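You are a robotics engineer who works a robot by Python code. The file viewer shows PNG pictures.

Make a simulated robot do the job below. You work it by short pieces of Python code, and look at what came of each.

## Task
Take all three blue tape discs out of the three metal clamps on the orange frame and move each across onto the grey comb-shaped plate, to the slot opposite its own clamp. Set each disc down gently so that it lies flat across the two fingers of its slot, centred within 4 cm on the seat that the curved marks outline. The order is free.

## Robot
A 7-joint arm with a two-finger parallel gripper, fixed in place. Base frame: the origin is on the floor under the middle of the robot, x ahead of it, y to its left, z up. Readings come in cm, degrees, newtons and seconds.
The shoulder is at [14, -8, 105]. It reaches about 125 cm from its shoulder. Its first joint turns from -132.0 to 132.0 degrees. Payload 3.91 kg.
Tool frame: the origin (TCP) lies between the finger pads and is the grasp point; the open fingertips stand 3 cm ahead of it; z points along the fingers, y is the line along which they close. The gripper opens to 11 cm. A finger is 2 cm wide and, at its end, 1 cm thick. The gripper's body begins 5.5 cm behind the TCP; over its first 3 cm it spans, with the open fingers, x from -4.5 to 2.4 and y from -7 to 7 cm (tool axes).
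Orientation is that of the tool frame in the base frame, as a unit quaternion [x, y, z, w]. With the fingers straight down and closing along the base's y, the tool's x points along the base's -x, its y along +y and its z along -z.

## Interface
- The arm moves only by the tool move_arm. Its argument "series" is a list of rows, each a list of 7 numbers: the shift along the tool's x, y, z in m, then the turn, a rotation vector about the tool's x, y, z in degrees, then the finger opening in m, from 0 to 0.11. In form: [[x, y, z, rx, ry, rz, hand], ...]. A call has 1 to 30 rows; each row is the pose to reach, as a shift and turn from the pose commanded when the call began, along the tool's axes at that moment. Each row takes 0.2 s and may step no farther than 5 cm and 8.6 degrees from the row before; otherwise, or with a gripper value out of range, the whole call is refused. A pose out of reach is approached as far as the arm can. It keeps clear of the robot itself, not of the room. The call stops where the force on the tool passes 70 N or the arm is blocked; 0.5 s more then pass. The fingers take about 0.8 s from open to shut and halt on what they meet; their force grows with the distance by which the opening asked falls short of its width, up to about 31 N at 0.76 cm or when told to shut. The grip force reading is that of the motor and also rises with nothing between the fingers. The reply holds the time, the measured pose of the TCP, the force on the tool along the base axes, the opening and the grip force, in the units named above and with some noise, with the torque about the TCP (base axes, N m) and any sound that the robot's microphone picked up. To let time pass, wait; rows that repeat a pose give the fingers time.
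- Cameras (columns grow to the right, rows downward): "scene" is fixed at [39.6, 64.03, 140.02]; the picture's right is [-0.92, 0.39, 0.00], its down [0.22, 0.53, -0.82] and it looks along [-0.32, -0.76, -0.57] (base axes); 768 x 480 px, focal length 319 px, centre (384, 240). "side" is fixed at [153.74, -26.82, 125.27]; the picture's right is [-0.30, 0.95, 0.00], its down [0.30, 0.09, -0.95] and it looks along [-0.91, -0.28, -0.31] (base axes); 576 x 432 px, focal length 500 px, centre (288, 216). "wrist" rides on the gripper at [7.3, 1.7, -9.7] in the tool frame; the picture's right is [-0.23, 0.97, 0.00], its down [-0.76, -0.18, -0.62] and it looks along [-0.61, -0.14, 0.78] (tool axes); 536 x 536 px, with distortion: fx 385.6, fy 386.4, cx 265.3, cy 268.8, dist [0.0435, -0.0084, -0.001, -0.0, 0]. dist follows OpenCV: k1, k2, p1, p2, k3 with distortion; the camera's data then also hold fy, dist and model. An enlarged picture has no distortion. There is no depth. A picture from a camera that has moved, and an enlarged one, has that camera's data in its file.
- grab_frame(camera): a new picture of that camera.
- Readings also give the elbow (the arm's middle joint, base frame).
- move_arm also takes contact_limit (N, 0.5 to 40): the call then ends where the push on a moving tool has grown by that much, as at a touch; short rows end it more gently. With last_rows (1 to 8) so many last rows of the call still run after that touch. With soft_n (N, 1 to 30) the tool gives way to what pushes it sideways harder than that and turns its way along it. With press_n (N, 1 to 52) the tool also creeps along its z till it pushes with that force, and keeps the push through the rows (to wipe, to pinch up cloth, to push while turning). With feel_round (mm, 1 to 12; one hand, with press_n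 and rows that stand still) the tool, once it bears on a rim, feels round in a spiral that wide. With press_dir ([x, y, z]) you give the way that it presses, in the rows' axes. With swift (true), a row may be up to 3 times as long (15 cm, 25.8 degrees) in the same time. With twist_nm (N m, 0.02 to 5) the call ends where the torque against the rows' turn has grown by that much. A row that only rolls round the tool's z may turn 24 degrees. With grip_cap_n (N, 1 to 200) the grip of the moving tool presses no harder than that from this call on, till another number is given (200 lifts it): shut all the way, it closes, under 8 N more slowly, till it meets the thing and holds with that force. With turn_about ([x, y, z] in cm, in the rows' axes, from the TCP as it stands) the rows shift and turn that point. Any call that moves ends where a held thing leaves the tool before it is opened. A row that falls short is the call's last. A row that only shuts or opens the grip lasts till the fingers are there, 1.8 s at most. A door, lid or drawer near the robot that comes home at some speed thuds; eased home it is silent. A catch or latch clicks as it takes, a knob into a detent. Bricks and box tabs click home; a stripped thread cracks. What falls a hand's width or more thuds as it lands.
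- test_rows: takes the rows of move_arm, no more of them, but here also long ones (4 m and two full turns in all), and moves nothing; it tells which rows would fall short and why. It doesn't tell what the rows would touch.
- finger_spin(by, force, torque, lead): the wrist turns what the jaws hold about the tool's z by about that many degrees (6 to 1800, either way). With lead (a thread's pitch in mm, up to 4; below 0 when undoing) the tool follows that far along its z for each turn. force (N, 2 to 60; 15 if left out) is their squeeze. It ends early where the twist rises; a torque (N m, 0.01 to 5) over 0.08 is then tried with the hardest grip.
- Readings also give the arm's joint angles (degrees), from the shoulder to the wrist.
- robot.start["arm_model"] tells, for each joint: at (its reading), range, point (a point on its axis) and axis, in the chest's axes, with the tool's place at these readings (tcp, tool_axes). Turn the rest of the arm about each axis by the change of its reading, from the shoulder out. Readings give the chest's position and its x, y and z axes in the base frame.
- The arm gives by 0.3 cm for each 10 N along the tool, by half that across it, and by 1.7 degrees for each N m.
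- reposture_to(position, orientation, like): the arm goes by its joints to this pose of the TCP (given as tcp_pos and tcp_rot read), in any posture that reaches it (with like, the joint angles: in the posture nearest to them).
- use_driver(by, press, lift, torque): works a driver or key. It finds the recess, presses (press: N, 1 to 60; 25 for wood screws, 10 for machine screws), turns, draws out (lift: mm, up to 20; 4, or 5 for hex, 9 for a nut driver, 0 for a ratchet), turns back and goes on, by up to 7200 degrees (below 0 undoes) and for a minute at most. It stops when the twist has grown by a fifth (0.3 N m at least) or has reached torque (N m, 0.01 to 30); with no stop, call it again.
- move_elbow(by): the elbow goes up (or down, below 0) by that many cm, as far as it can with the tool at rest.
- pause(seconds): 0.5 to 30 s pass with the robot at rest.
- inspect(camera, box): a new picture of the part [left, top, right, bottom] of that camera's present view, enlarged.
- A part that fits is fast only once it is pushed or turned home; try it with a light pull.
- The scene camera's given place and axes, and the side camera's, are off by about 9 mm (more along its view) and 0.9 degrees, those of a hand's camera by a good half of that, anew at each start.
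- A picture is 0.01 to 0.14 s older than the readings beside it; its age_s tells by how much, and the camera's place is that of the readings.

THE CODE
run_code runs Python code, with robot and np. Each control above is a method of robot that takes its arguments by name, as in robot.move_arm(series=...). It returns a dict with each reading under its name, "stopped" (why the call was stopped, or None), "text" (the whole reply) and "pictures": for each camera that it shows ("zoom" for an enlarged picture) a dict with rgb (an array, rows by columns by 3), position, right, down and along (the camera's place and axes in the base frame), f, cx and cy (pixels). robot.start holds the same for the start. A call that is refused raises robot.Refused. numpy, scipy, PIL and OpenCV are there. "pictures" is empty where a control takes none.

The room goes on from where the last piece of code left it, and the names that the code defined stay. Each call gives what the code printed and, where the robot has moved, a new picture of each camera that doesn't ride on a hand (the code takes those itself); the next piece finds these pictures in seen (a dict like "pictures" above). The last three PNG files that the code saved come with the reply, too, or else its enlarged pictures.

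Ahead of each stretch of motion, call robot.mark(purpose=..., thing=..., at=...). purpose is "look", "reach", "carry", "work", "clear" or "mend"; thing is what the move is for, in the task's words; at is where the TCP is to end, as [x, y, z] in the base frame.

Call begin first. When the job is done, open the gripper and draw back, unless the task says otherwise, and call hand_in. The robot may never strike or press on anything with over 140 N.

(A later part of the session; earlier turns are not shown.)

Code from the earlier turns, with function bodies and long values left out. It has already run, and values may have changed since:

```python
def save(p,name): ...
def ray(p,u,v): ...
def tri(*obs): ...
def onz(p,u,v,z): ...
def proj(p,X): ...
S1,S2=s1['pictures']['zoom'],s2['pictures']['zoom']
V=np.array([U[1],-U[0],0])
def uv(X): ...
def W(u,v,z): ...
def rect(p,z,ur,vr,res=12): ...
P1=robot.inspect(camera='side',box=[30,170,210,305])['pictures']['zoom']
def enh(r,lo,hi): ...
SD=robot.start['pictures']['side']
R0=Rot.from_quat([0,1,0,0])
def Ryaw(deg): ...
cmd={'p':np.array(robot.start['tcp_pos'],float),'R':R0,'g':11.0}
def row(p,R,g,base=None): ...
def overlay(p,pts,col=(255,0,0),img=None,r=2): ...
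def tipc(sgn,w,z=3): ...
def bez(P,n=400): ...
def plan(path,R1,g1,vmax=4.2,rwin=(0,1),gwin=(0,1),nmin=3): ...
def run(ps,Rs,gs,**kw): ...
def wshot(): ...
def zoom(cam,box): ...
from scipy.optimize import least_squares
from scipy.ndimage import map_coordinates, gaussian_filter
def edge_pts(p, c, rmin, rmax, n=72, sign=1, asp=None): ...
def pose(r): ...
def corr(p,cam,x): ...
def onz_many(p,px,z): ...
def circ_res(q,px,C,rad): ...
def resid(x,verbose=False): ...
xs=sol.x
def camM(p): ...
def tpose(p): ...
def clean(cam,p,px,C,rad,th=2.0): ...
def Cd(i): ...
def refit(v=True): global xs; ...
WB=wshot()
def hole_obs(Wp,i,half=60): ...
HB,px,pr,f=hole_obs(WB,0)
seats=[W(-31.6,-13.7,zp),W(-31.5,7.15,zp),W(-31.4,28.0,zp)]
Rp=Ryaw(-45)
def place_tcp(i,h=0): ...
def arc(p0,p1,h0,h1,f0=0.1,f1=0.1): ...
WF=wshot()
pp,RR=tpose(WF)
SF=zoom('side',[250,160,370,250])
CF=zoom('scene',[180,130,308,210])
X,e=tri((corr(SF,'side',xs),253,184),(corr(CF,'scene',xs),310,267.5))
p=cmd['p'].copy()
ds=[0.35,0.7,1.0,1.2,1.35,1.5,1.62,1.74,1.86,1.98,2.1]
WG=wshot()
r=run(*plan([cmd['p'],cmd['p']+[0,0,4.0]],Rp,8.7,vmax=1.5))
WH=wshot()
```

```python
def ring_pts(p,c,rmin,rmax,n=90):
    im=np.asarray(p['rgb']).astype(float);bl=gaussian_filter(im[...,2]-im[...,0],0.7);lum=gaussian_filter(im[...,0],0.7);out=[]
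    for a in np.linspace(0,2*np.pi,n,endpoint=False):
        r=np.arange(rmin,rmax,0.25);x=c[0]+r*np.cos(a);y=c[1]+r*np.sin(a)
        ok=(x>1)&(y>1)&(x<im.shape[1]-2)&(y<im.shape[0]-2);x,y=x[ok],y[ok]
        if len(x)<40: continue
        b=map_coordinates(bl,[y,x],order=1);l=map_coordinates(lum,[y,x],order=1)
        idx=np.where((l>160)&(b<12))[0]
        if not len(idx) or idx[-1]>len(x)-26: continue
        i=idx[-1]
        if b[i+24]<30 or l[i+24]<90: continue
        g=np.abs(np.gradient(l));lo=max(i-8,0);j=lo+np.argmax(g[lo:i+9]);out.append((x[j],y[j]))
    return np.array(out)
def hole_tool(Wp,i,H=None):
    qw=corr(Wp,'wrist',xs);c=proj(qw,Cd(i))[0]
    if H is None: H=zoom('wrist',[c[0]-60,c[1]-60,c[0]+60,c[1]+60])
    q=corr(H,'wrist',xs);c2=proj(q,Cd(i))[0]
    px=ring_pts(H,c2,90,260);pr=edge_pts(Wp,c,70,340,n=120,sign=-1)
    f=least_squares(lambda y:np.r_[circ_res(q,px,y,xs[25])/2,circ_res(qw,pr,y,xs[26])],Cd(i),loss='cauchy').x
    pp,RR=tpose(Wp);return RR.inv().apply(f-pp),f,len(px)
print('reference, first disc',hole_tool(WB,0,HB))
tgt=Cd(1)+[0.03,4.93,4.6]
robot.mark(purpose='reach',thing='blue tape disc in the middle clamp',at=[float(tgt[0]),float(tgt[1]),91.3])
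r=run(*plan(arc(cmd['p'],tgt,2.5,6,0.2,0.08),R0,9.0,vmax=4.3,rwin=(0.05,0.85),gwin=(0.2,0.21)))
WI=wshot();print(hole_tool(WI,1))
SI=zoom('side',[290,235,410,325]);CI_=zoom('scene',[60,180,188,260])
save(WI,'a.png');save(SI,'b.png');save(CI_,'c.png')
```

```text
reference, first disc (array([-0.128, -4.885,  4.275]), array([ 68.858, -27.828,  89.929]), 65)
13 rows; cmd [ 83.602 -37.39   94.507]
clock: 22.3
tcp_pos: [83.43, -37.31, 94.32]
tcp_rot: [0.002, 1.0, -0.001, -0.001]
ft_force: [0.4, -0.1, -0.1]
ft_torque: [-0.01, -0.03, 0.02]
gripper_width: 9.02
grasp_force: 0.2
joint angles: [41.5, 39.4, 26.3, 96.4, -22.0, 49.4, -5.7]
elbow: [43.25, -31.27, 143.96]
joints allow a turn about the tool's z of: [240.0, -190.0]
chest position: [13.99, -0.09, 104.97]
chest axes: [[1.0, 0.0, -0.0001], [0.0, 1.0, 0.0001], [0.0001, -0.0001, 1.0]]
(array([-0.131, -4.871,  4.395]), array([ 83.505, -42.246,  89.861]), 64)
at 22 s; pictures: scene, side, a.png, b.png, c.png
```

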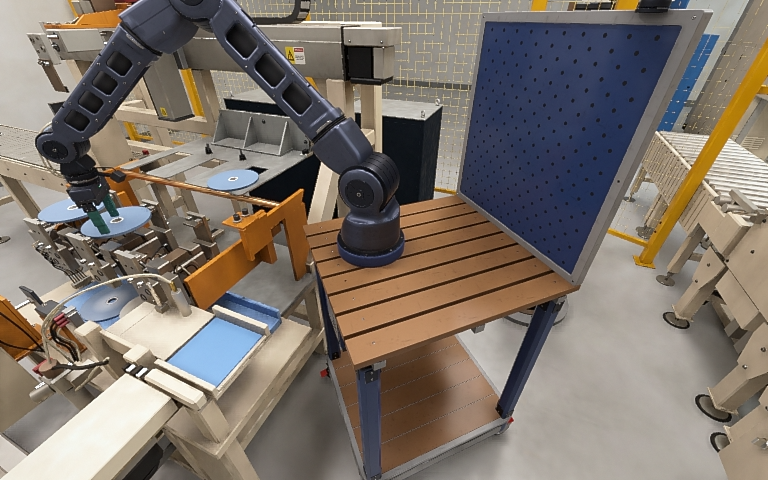

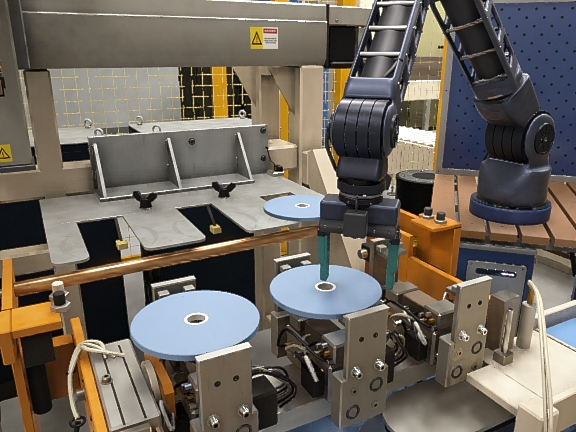

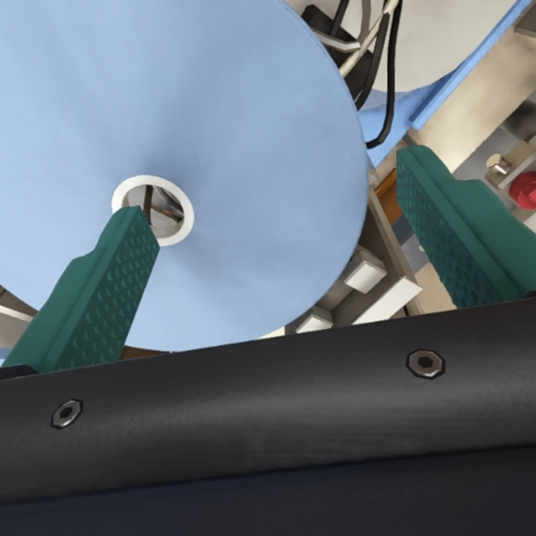

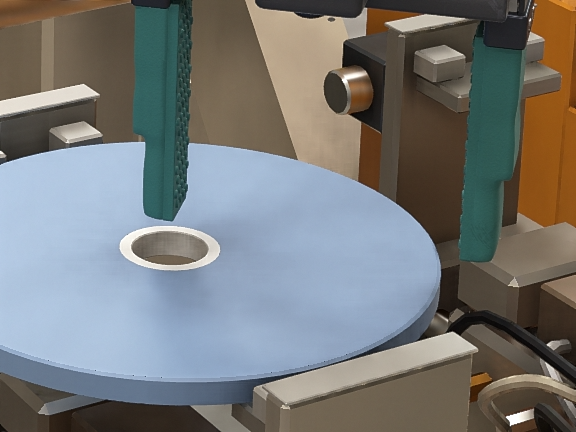

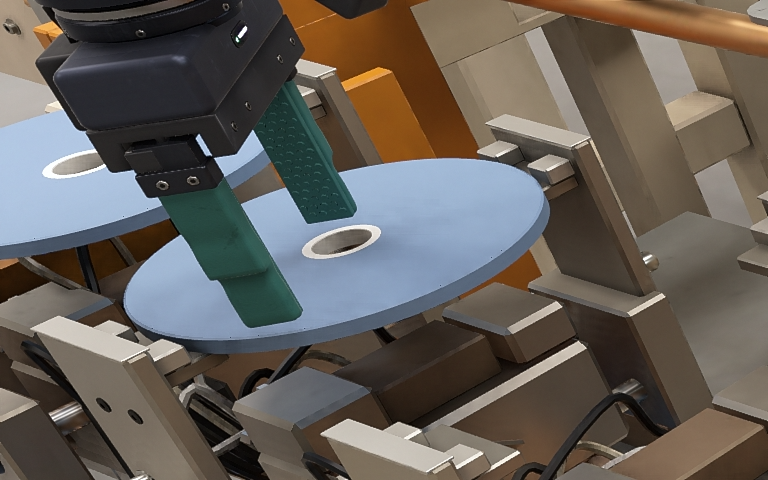

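```python
def insert_grip(dx,dy,depth):
    p=cmd['p']+[dx,dy,0]
    ps=np.array([p-[0,0,d] for d in np.linspace(0,depth,8)[1:]])
    r=run(ps,[R0]*7,[9.0]*7,contact_limit=5)
    if r['stopped']: return r
    save(wshot(),'a.png')
    return run(np.array([cmd['p']+[-0.04,-0.16,0]]),[R0],[7.0])
r=insert_grip(0.08,0.05,3.2)
WJ=wshot();save(WJ,'b.png');save(zoom('scene',[60,180,188,260]),'c.png');print(hole_tool(WJ,1))
```

```text
7 rows; cmd [ 83.682 -37.34   91.307]
clock: 24.1
tcp_pos: [83.58, -37.37, 91.37]
tcp_rot: [0.002, 1.0, -0.002, -0.001]
ft_force: [-1.3, -0.3, 0.2]
ft_torque: [0.05, 0.0, 0.01]
gripper_width: 9.02
grasp_force: 0.1
joint angles: [40.6, 41.4, 25.1, 96.7, -22.8, 47.0, -5.1]
elbow: [44.51, -31.93, 143.01]
joints allow a turn about the tool's z of: [240.0, -190.0]
chest position: [13.98, -0.09, 104.97]
chest axes: [[1.0, 0.0, 0.0], [0.0, 1.0, 0.0001], [0.0, -0.0001, 1.0]]
1 rows; cmd [ 83.642 -37.5    91.307]
clock: 24.9
tcp_pos: [83.58, -37.38, 91.36]
tcp_rot: [0.002, 1.0, -0.001, -0.001]
ft_force: [-0.4, 0.3, -0.2]
ft_torque: [-0.05, 0.02, -0.03]
gripper_width: 7.89
grasp_force: 27.4
joint angles: [40.7, 41.4, 25.1, 96.7, -22.8, 47.1, -5.2]
elbow: [44.89, -31.58, 142.76]
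joints allow a turn about the tool's z of: [240.0, -190.0]
chest position: [13.99, -0.09, 104.97]
chest axes: [[1.0, 0.0, -0.0001], [0.0, 1.0, 0.0001], [0.0001, -0.0001, 1.0]]
(array([-0.171, -4.992,  1.362]), array([ 83.681, -42.517,  89.9  ]), 58)
at 27 s; pictures: scene, side, a.png, b.png, c.png
```

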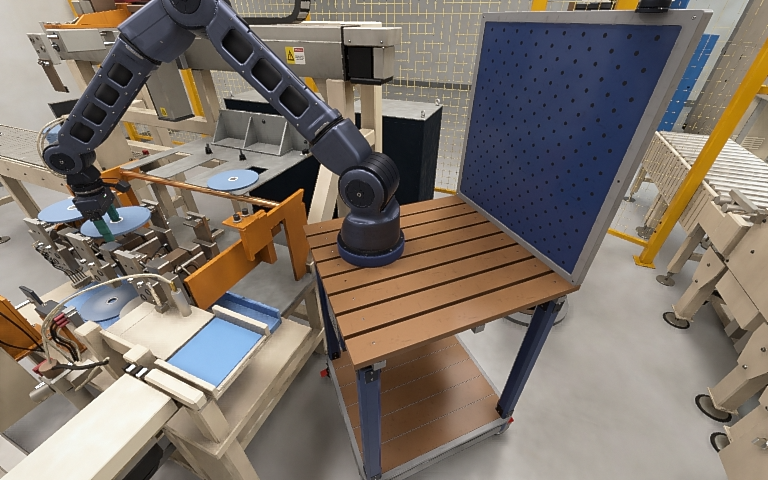

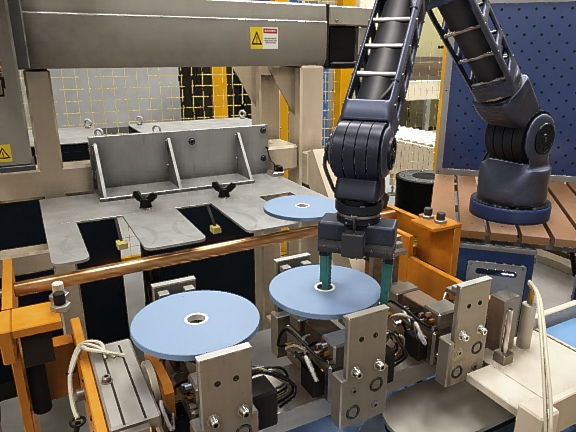

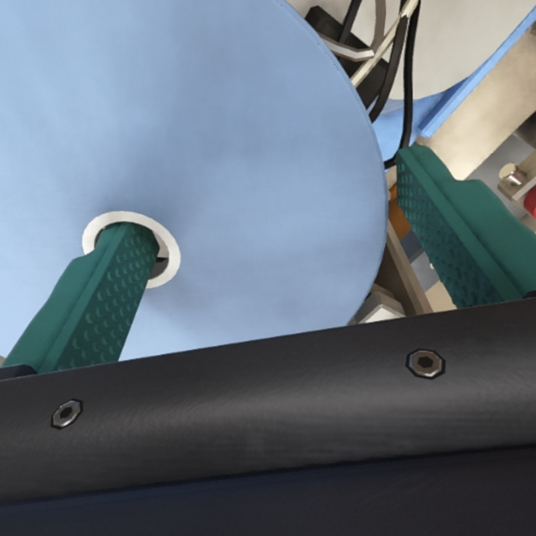

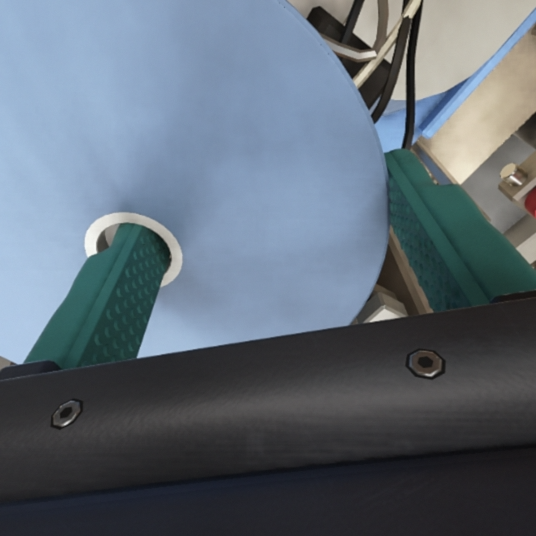

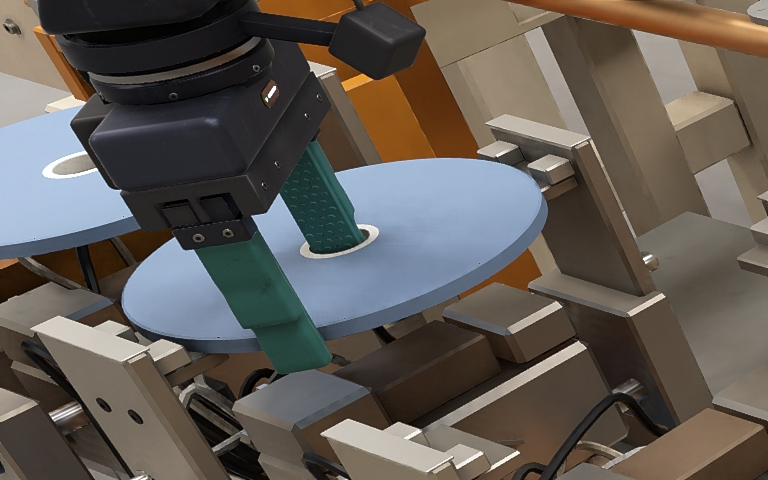

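```python
def place_tcp(i,h=0): 
    q=seats[i]+Rp.apply([0.05,4.85,0]);q[2]=93.72+h;return q
def lift_arc(p0,p1,up,h0,h1,f1=0.08):
    a=np.array(p0)+[0,0,up]
    return np.vstack([np.linspace(p0,a,30)[:-1],arc(a,p1,h0,h1,0.0,f1)])
robot.mark(purpose='carry',thing='blue tape disc from the middle clamp to its slot on the comb plate',at=[float(v) for v in place_tcp(1)])
ps,Rs,gs=plan(lift_arc(cmd['p'],place_tcp(1,1.1),3.0,6.5,4.5),Rp,7.0,vmax=3.8,rwin=(0.25,0.85))
print(ps[:7],ps[-4:])
r=run(ps,Rs,gs)
WK=wshot()
SK=zoom('side',[140,175,290,287]);CK=zoom('scene',[140,120,268,200])
save(WK,'a.png');save(SK,'b.png');save(CK,'c.png')
```

```text
[[ 83.642 -37.5    91.741]
 [ 83.642 -37.5    92.966]
 [ 83.605 -37.57   94.863]
 [ 82.828 -39.015  96.628]
 [ 81.539 -41.414  97.667]
 [ 80.024 -44.235  98.279]
 [ 78.381 -47.294  98.602]] [[ 69.318 -64.166  96.659]
 [ 68.493 -65.7    95.895]
 [ 68.031 -66.562  95.164]
 [ 67.906 -66.793  94.82 ]]
16 rows; cmd [ 67.906 -66.793  94.82 ]
clock: 31.3
tcp_pos: [67.69, -66.69, 94.65]
tcp_rot: [0.382, 0.924, 0.002, 0.0]
ft_force: [0.1, -0.8, -2.2]
ft_torque: [0.08, -0.06, 0.01]
gripper_width: 7.86
grasp_force: 27.6
joint angles: [57.5, 40.9, 14.7, 89.4, -12.0, 51.4, 6.1]
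elbow: [35.48, -40.02, 143.04]
joints allow a turn about the tool's z of: [210.0, -210.0]
chest position: [13.99, -0.1, 104.97]
chest axes: [[1.0, 0.0, -0.0001], [0.0, 1.0, 0.0001], [0.0001, -0.0001, 1.0]]
at 33 s; pictures: scene, side, a.png, b.png, c.png
```

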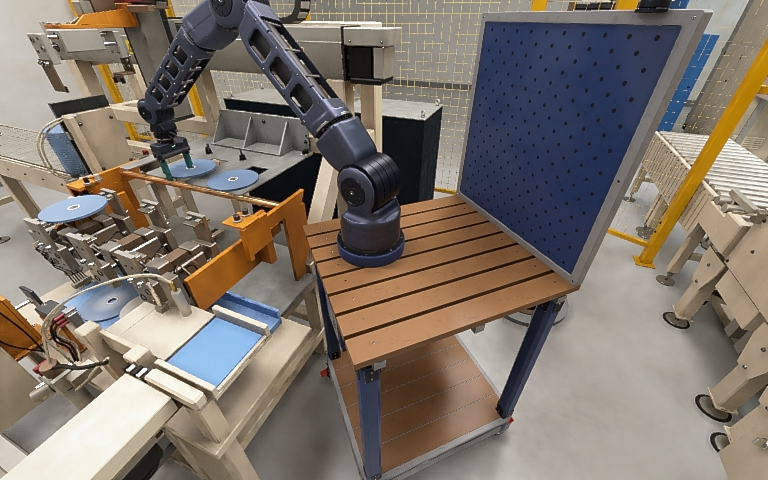

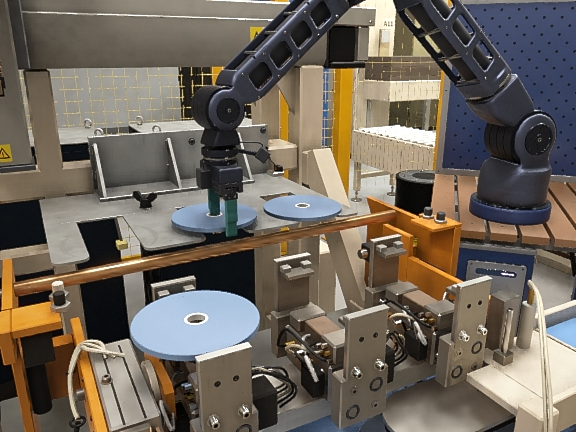

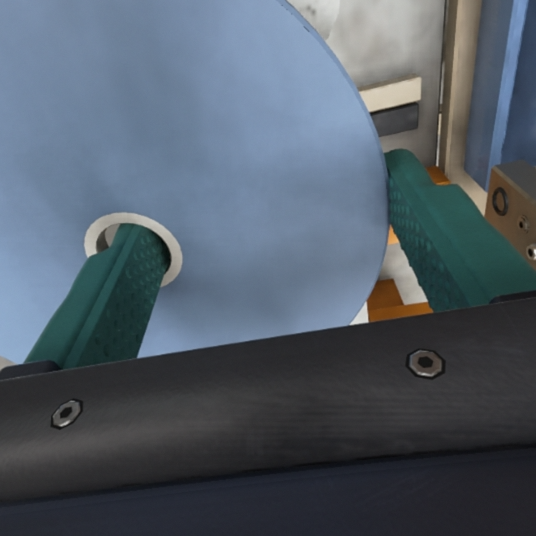

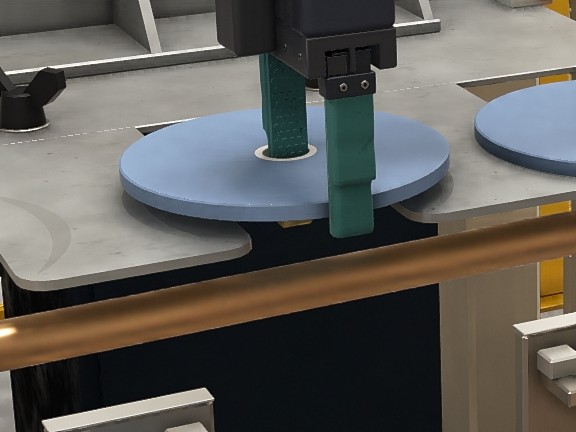

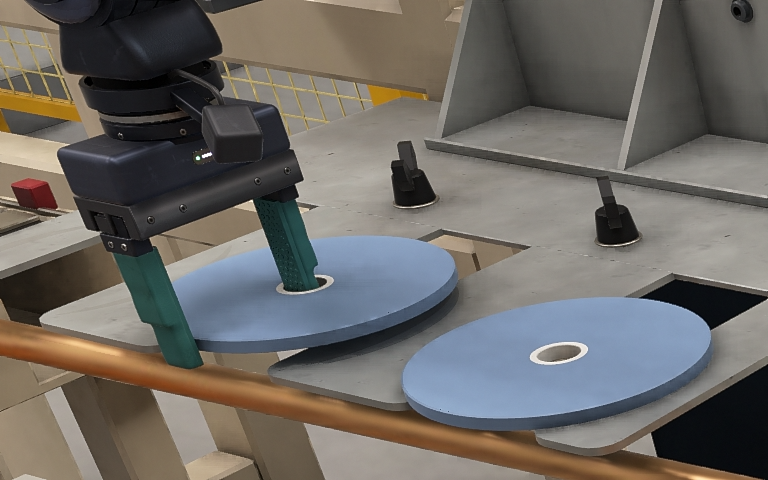

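```python
X,e=tri((corr(SK,'side',xs),286,152),(corr(CK,'scene',xs),305,284));print(X,e,uv(X))
assert np.linalg.norm((X-seats[1])[:2])<0.8
def set_down():
    p=cmd['p'].copy();ds=[0.3,0.55,0.75,0.9,1.02,1.14,1.26,1.38,1.5,1.62]
    r=run(np.array([p-[0,0,d] for d in ds]),[Rp]*len(ds),[7.0]*len(ds),contact_limit=3)
    if r['stopped']: cmd.update(p=np.array([p[0],p[1],r['tcp_pos'][2]]),R=Rp)
    return r
r=set_down()
save(wshot(),'a.png');save(zoom('side',[140,175,290,287]),'b.png');save(zoom('scene',[140,120,268,200]),'c.png')
```

```text
[ 64.35 -70.3   93.36] [0.04, 0.04] [-31.65   7.07  93.36]
10 rows; cmd [ 67.91 -66.62  93.76]
clock: 35.5
tcp_pos: [67.91, -66.62, 93.76]
tcp_rot: [0.381, 0.925, 0.0, -0.001]
ft_force: [-0.9, 0.1, 0.6]
ft_torque: [-0.35, -0.15, 0.05]
gripper_width: 7.86
grasp_force: 27.3
joint angles: [57.0, 41.5, 14.2, 89.6, -12.3, 50.5, 6.4]
elbow: [36.2, -40.26, 142.64]
joints allow a turn about the tool's z of: [210.0, -210.0]
chest position: [13.98, -0.09, 104.97]
chest axes: [[1.0, 0.0, 0.0], [0.0, 1.0, 0.0001], [0.0, -0.0001, 1.0]]
stopped in row 9: the force on the tool changed by as much as was asked; the commanded pose now lies on the row's line, as far along as the tool got
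at 35 s; pictures: scene, side, a.png, b.png, c.png
```

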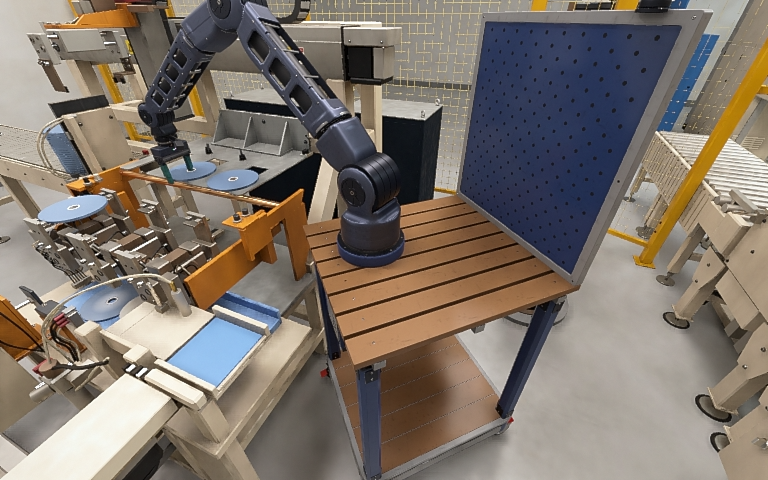

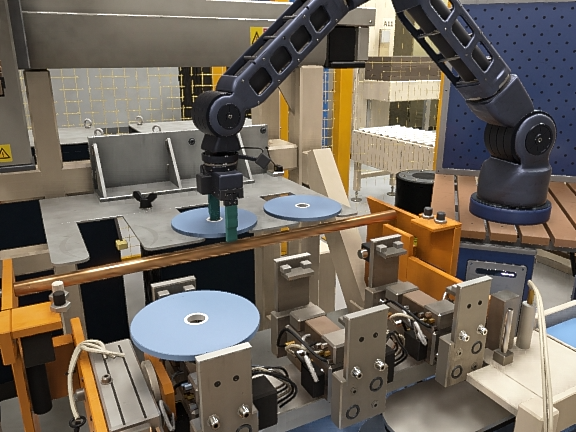

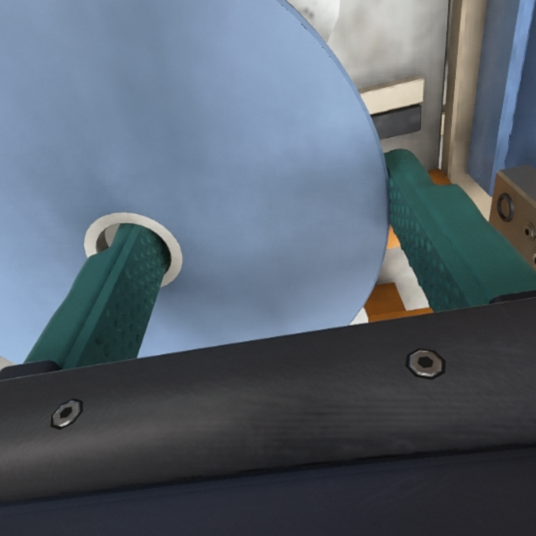

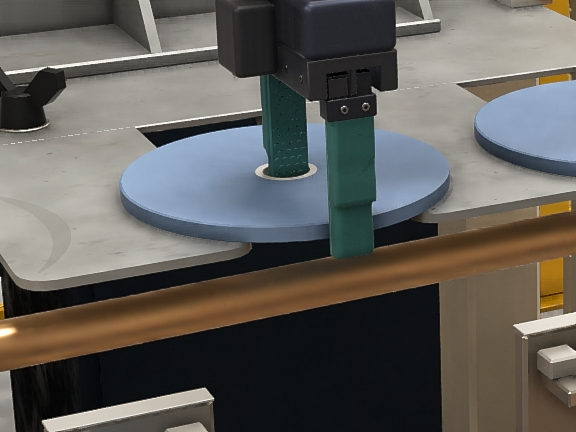

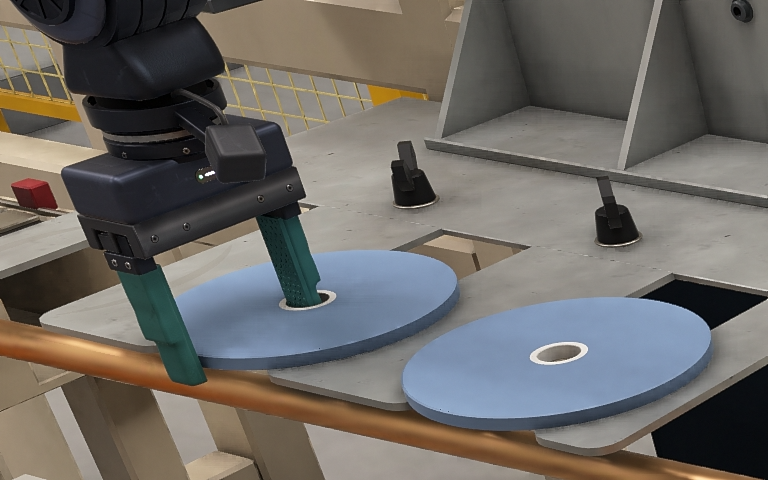

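```python
robot.mark(purpose='clear',thing='blue tape disc on the middle slot',at=[float(v) for v in cmd['p']+[0,0,3.5]])
r=run(np.array([cmd['p']]),[Rp],[8.7])
assert 8.4<r['gripper_width']<9.0
r=run(*plan([cmd['p'],cmd['p']+[0,0,3.5]],Rp,8.7,vmax=1.3))
assert r['ft_force'][2]>-1.0 and not r['stopped']
tgt=Cd(2)+[0.08,4.97,4.6]
robot.mark(purpose='reach',thing='blue tape disc in the far clamp',at=[float(tgt[0]),float(tgt[1]),91.3])
r=run(*plan(arc(cmd['p'],tgt,3,6,0.15,0.08),R0,9.0,vmax=4.3,rwin=(0.05,0.85),gwin=(0.2,0.21)))
WL=wshot();print(hole_tool(WL,2))
save(WL,'a.png');save(zoom('side',[150,260,300,372]),'b.png');save(zoom('scene',[15,165,143,245]),'c.png')
```

```text
1 rows; cmd [ 67.906 -66.793  93.76 ]
clock: 36.0
tcp_pos: [67.91, -66.66, 93.73]
tcp_rot: [0.383, 0.924, -0.001, -0.001]
ft_force: [0.0, -0.9, 0.4]
mean force: [0.01, -0.04, 0.8]
ft_torque: [-0.03, -0.01, 0.01]
gripper_width: 8.69
grasp_force: 0.1
joint angles: [57.0, 41.5, 14.2, 89.6, -12.3, 50.4, 6.5]
elbow: [36.2, -40.26, 142.64]
joints allow a turn about the tool's z of: [210.0, -210.0]
chest position: [13.99, -0.09, 104.97]
chest axes: [[1.0, 0.0, -0.0001], [0.0, 1.0, 0.0001], [0.0001, -0.0001, 1.0]]
4 rows; cmd [ 67.906 -66.793  97.26 ]
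clock: 37.2
tcp_pos: [67.88, -66.61, 97.09]
tcp_rot: [0.383, 0.924, -0.001, -0.001]
ft_force: [0.0, -1.1, -0.2]
ft_torque: [0.0, 0.0, 0.03]
gripper_width: 8.69
grasp_force: 0.0
joint angles: [57.1, 39.5, 14.4, 88.8, -11.5, 53.2, 5.9]
elbow: [35.67, -39.09, 144.2]
joints allow a turn about the tool's z of: [210.0, -210.0]
chest position: [13.99, -0.09, 104.97]
chest axes: [[1.0, 0.0, -0.0001], [0.0, 1.0, 0.0001], [0.0001, -0.0001, 1.0]]
13 rows; cmd [ 98.753 -52.182  94.507]
clock: 40.3
tcp_pos: [98.44, -52.05, 94.38]
tcp_rot: [0.0, 1.0, 0.0, -0.001]
ft_force: [-0.5, -0.6, -0.4]
ft_torque: [-0.01, 0.0, -0.04]
gripper_width: 8.99
grasp_force: 0.1
joint angles: [38.1, 58.9, 23.6, 56.5, -21.7, 68.5, -17.0]
elbow: [53.16, -36.67, 129.4]
joints allow a turn about the tool's z of: [210.0, -170.0]
chest position: [13.99, -0.09, 104.97]
chest axes: [[1.0, 0.0, -0.0001], [0.0, 1.0, 0.0001], [0.0001, -0.0001, 1.0]]
(array([-0.144, -4.892,  4.404]), array([ 98.633, -57.083,  89.87 ]), 63)
at 40 s; pictures: scene, side, a.png, b.png, c.png
```

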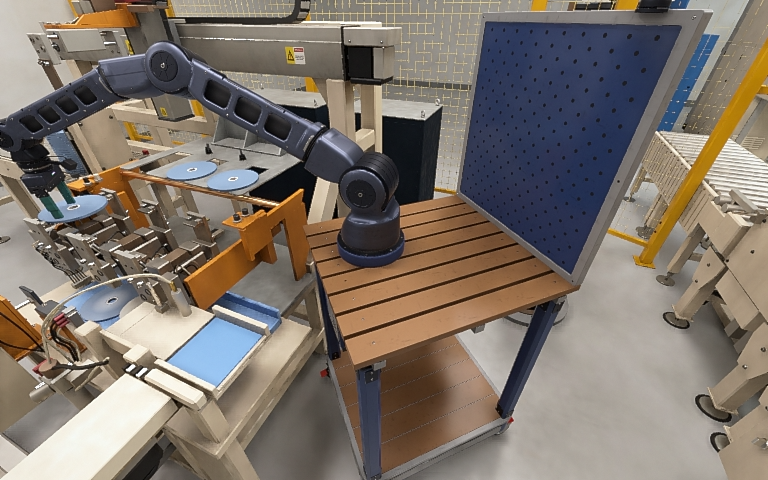

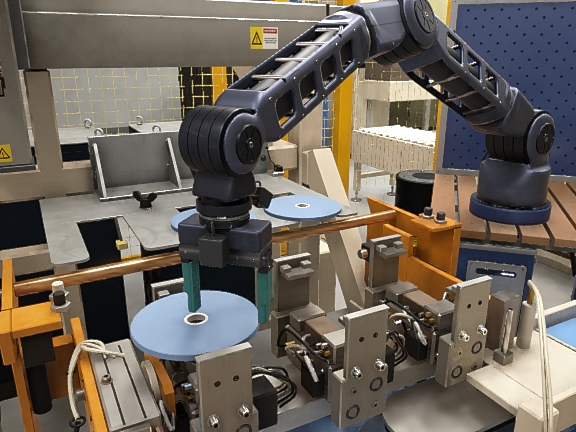

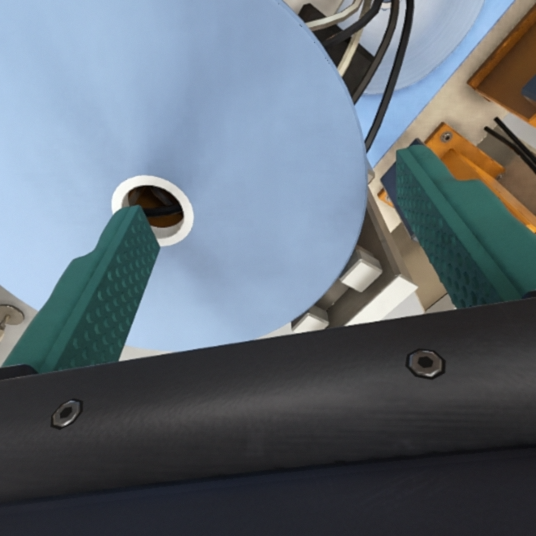

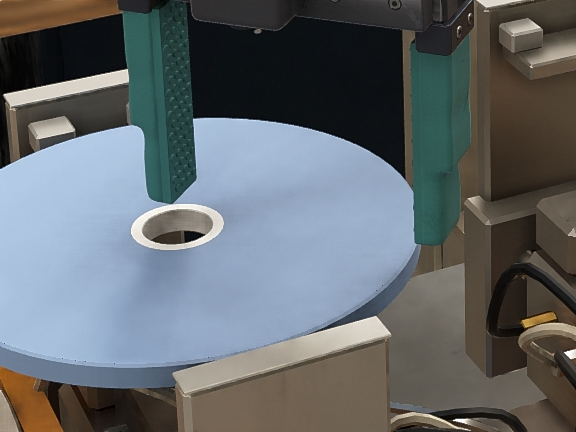

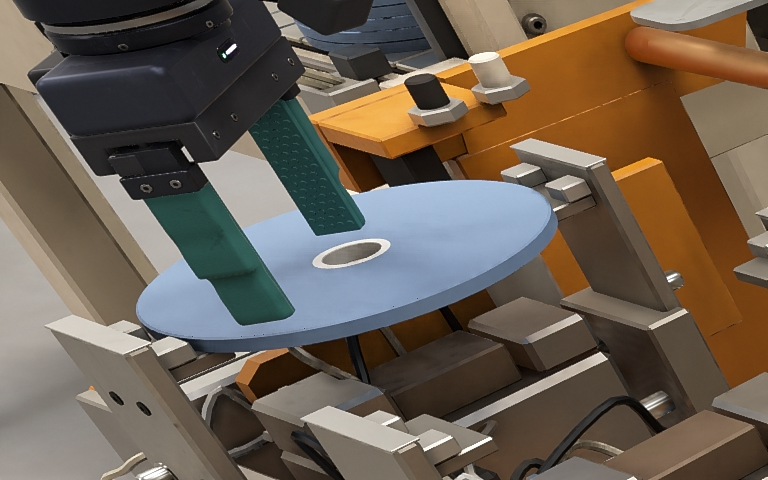

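```python
for n,a_,b_ in(('white stud',(P1,88,360),(S1,278,36)),('black stud',(P1,92,391),(S1,239,49))):
    X,e=tri((corr(a_[0],'side',xs),*a_[1:]),(corr(b_[0],'scene',xs),*b_[1:]));print(n,X,e,uv(X))
print('wrist in side view at far seat',proj(corr(SD,'side',xs),place_tcp(2,22)+V*6))
r=insert_grip(0.06,0.04,3.2)
WM=wshot();save(WM,'b.png');save(zoom('scene',[15,165,143,245]),'c.png')
```

```text
white stud [ 97.85 -80.84  91.63] [0.07, 0.07] [-15.1   38.05  91.63]
black stud [100.48 -78.34  91.64] [0.07, 0.07] [-11.47  38.1   91.64]
wrist in side view at far seat [[ 59.378 113.621]]
7 rows; cmd [ 98.813 -52.142  91.307]
clock: 42.3
tcp_pos: [98.67, -52.06, 91.28]
tcp_rot: [0.0, 1.0, 0.0, -0.001]
ft_force: [0.6, 0.8, 0.5]
ft_torque: [-0.02, 0.0, 0.01]
gripper_width: 8.99
grasp_force: 0.1
joint angles: [37.8, 60.5, 23.0, 57.0, -21.8, 66.4, -16.8]
elbow: [53.81, -36.98, 128.28]
joints allow a turn about the tool's z of: [210.0, -170.0]
chest position: [13.99, -0.09, 104.97]
chest axes: [[1.0, 0.0, -0.0001], [0.0, 1.0, 0.0001], [0.0001, -0.0001, 1.0]]
1 rows; cmd [ 98.773 -52.302  91.307]
clock: 42.8
tcp_pos: [98.58, -52.03, 91.24]
tcp_rot: [0.0, 1.0, 0.0, -0.001]
ft_force: [0.2, -1.0, 0.6]
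ft_torque: [0.04, -0.01, 0.0]
gripper_width: 7.95
grasp_force: 29.1
joint angles: [37.9, 60.5, 23.0, 56.9, -21.8, 66.4, -16.9]
elbow: [53.71, -36.71, 127.96]
joints allow a turn about the tool's z of: [210.0, -170.0]
chest position: [13.99, -0.09, 104.97]
chest axes: [[1.0, 0.0, -0.0001], [0.0, 1.0, 0.0001], [0.0001, -0.0001, 1.0]]
at 43 s; pictures: scene, side, a.png, b.png, c.png
```

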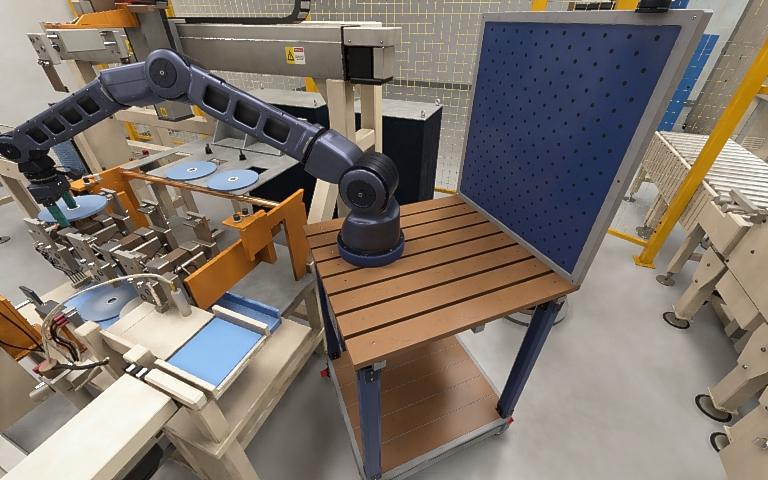

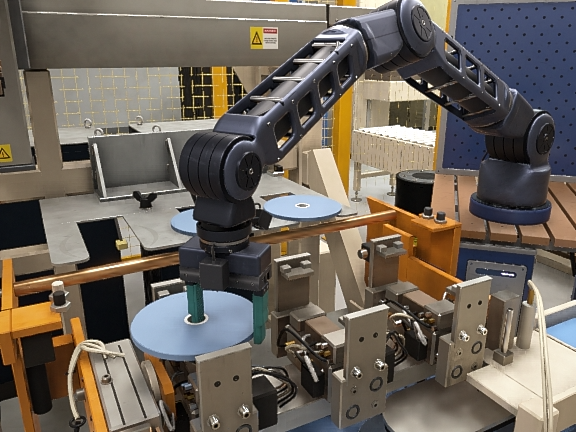

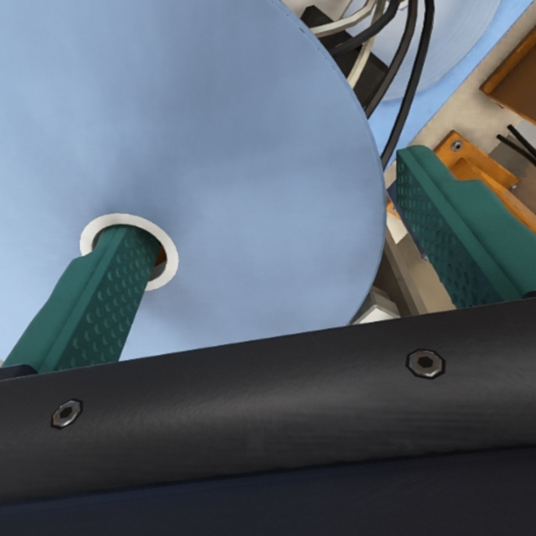

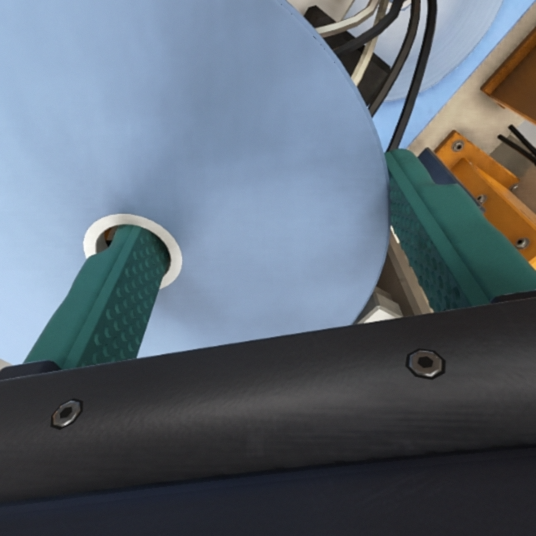

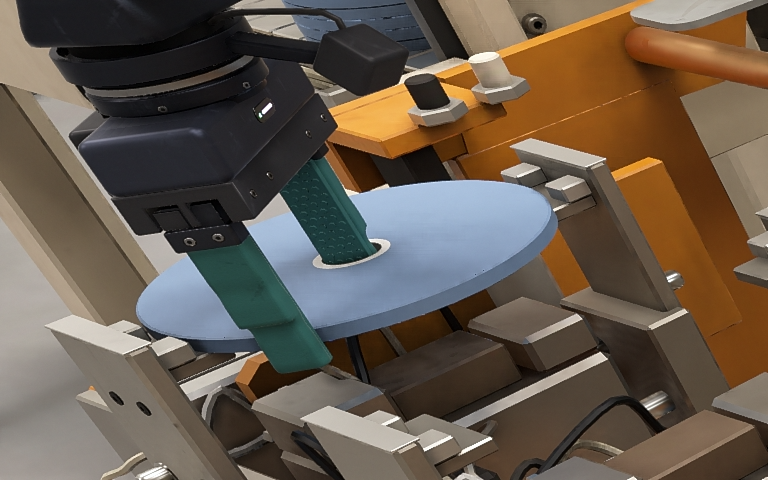

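```python
ps,Rs,gs=plan(lift_arc(cmd['p'],place_tcp(2,1.1),3.0,6.5,4.5),Rp,7.0,vmax=3.8,rwin=(0.25,0.85))
t=robot.test_rows(series=[row(ps[i],Rs[i],gs[i]) for i in range(len(ps))])['text'];print(t)
assert t.startswith('every row')
robot.mark(purpose='carry',thing='blue tape disc from the far clamp to its slot on the comb plate',at=[float(v) for v in place_tcp(2)])
r=run(ps,Rs,gs)
SN=zoom('side',[30,180,200,307]);CN=zoom('scene',[100,110,228,190])
save(wshot(),'a.png');save(SN,'b.png');save(CN,'c.png')
```

```text
every row is in reach
16 rows; cmd [ 82.574 -81.611  94.82 ]
clock: 46.8
tcp_pos: [82.41, -81.49, 94.76]
tcp_rot: [0.381, 0.925, 0.0, 0.0]
ft_force: [0.1, 0.2, -1.9]
ft_torque: [0.05, -0.07, 0.0]
gripper_width: 7.9
grasp_force: 28.3
joint angles: [51.6, 65.8, 14.0, 39.4, -13.2, 75.8, 2.3]
elbow: [46.39, -47.35, 123.26]
joints allow a turn about the tool's z of: [180.0, -180.0]
chest position: [13.99, -0.1, 104.97]
chest axes: [[1.0, 0.0, -0.0001], [0.0, 1.0, 0.0002], [0.0001, -0.0002, 1.0]]
at 47 s; pictures: scene, side, a.png, b.png, c.png
```

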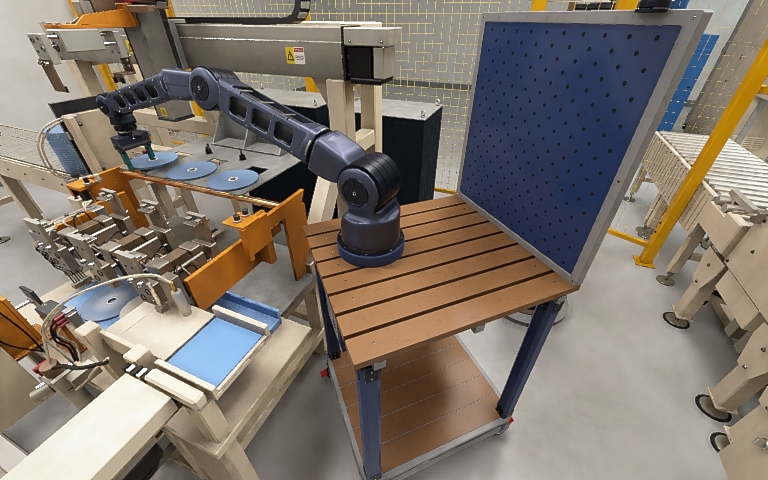

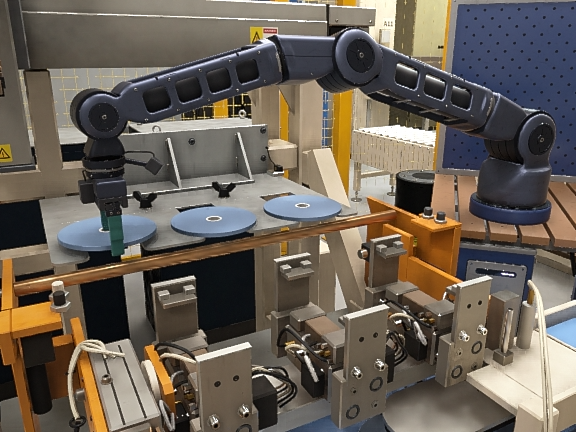

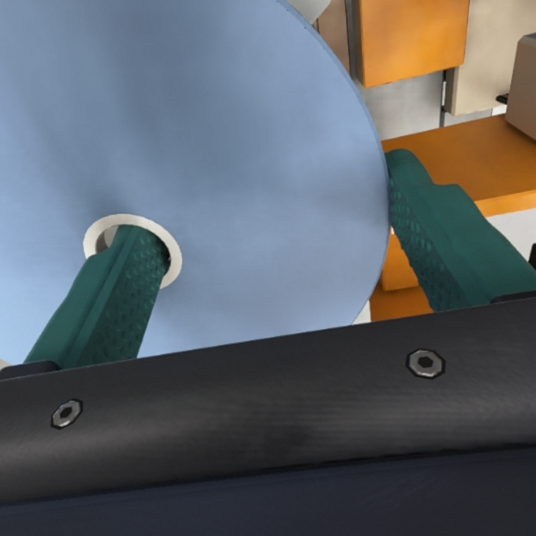

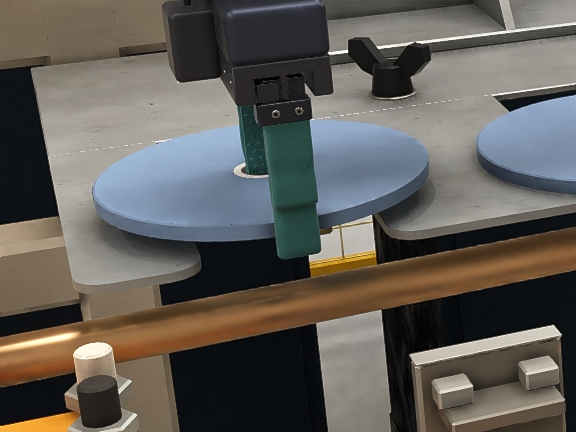

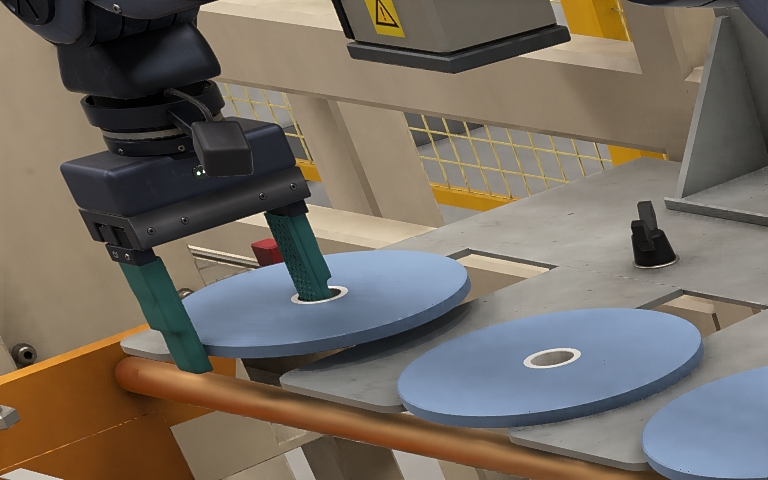

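```python
X,e=tri((corr(SN,'side',xs),265,169),(corr(CN,'scene',xs),319.5,295));print(X,e,uv(X))
assert np.linalg.norm((X-seats[2])[:2])<0.8
r=set_down()
save(wshot(),'a.png');save(zoom('side',[30,180,200,307]),'b.png');save(zoom('scene',[100,110,228,190]),'c.png')
```

```text
[ 79.04 -85.27  93.43] [0.04, 0.04] [-31.64  28.04  93.43]
10 rows; cmd [ 82.53 -81.44  93.52]
clock: 49.0
tcp_pos: [82.53, -81.44, 93.52]
tcp_rot: [0.381, 0.925, 0.0, 0.0]
ft_force: [-0.8, 0.3, -0.3]
ft_torque: [0.11, -0.02, 0.01]
gripper_width: 7.9
grasp_force: 28.4
joint angles: [51.5, 66.3, 13.9, 39.6, -13.1, 75.1, 2.4]
elbow: [46.97, -47.15, 122.66]
joints allow a turn about the tool's z of: [180.0, -180.0]
chest position: [13.99, -0.1, 104.97]
chest axes: [[1.0, 0.0, -0.0001], [0.0, 1.0, 0.0002], [0.0001, -0.0002, 1.0]]
stopped in row 9: the force on the tool changed by as much as was asked; the commanded pose now lies on the row's line, as far along as the tool got
at 49 s; pictures: scene, side, a.png, b.png, c.png
```

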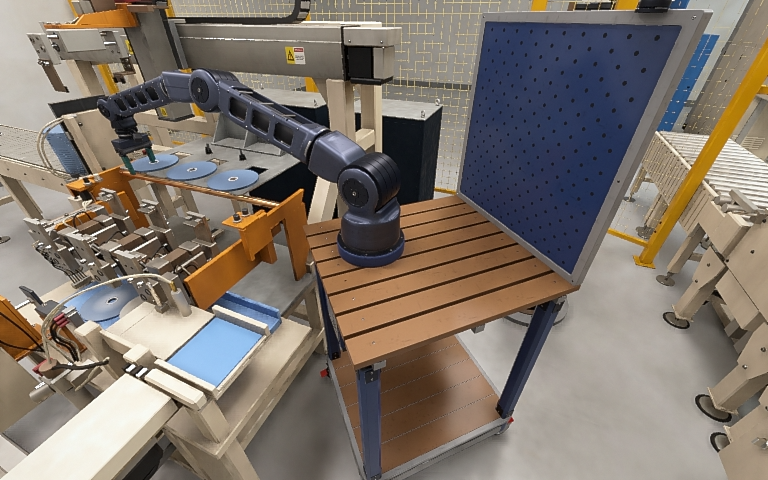

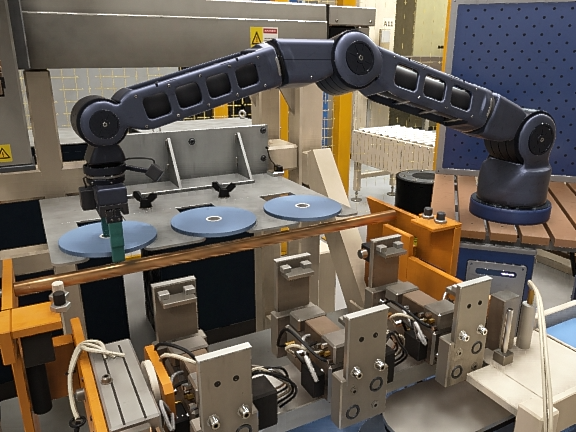

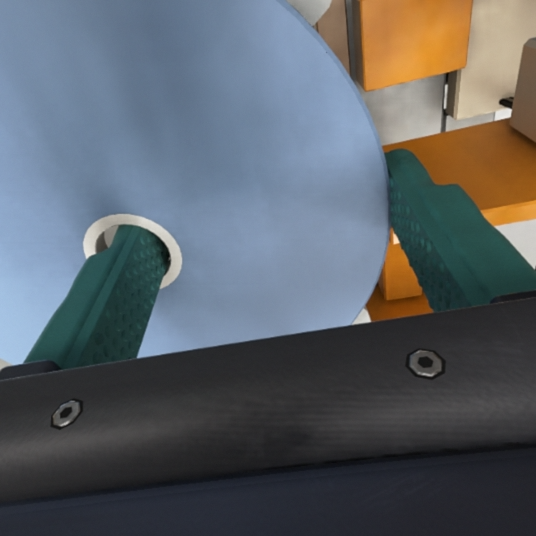

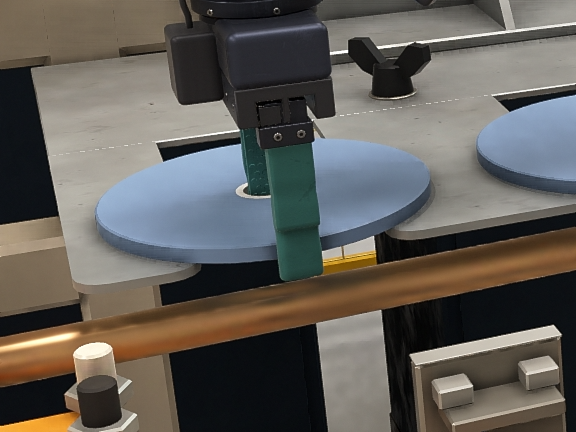

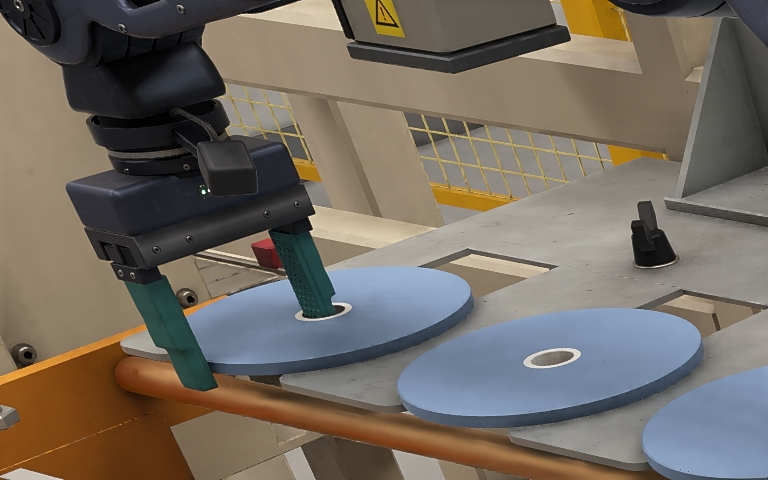

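```python
end=W(-18,10,110)
robot.mark(purpose='clear',thing='blue tape disc on the far slot',at=[float(v) for v in end])
r=run(np.array([cmd['p']]),[Rp],[8.7])
assert 8.4<r['gripper_width']<9.0
r=run(*plan([cmd['p'],cmd['p']+[0,0,3.5]],Rp,8.7,vmax=1.3))
assert r['ft_force'][2]>-1.0 and not r['stopped']
r=run(*plan(bez([cmd['p'],cmd['p']+[0,0,8]-V*2,end]),Rp,11.0,vmax=4.0,gwin=(0.3,0.5)))
E1=zoom('side',[40,170,210,297]);E2=zoom('side',[165,150,365,300]);E3=zoom('scene',[115,120,285,226])
save(E1,'a.png');save(E2,'b.png');save(E3,'c.png')
```

```text
1 rows; cmd [ 82.574 -81.611  93.52 ]
clock: 49.8
tcp_pos: [82.54, -81.45, 93.5]
tcp_rot: [0.381, 0.925, 0.0, 0.0]
ft_force: [-0.7, -0.2, -0.1]
mean force: [-0.15, -0.26, -0.64]
ft_torque: [0.01, 0.04, 0.03]
gripper_width: 8.65
grasp_force: 0.1
joint angles: [51.4, 66.3, 13.8, 39.6, -13.1, 75.1, 2.4]
elbow: [46.97, -47.15, 122.66]
joints allow a turn about the tool's z of: [180.0, -180.0]
chest position: [13.99, -0.09, 104.97]
chest axes: [[1.0, 0.0, -0.0001], [0.0, 1.0, 0.0001], [0.0001, -0.0001, 1.0]]
4 rows; cmd [ 82.574 -81.611  97.02 ]
clock: 51.0
tcp_pos: [82.62, -81.41, 97.01]
tcp_rot: [0.381, 0.925, 0.0, 0.0]
ft_force: [-1.3, -0.1, 0.8]
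ft_torque: [-0.01, 0.01, 0.02]
gripper_width: 8.65
grasp_force: 0.0
joint angles: [51.2, 65.1, 13.7, 37.9, -12.8, 77.9, 2.2]
elbow: [46.98, -47.1, 123.84]
joints allow a turn about the tool's z of: [180.0, -180.0]
chest position: [13.99, -0.09, 104.97]
chest axes: [[1.0, 0.0, -0.0001], [0.0, 1.0, 0.0001], [0.0001, -0.0001, 1.0]]
10 rows; cmd [ 76.147 -62.842 110.   ]
clock: 53.4
tcp_pos: [76.02, -62.73, 110.05]
tcp_rot: [0.385, 0.923, 0.0, 0.001]
ft_force: [-0.1, 0.9, -0.1]
ft_torque: [-0.01, -0.02, 0.01]
gripper_width: 10.97
grasp_force: 0.2
joint angles: [51.2, 36.4, 15.6, 77.9, -10.0, 66.9, 10.7]
elbow: [37.32, -34.78, 146.14]
joints allow a turn about the tool's z of: [200.0, -210.0]
chest position: [13.99, -0.09, 104.97]
chest axes: [[1.0, -0.0001, -0.0001], [0.0001, 1.0, 0.0001], [0.0001, -0.0001, 1.0]]
at 53 s; pictures: scene, side, a.png, b.png, c.png
```

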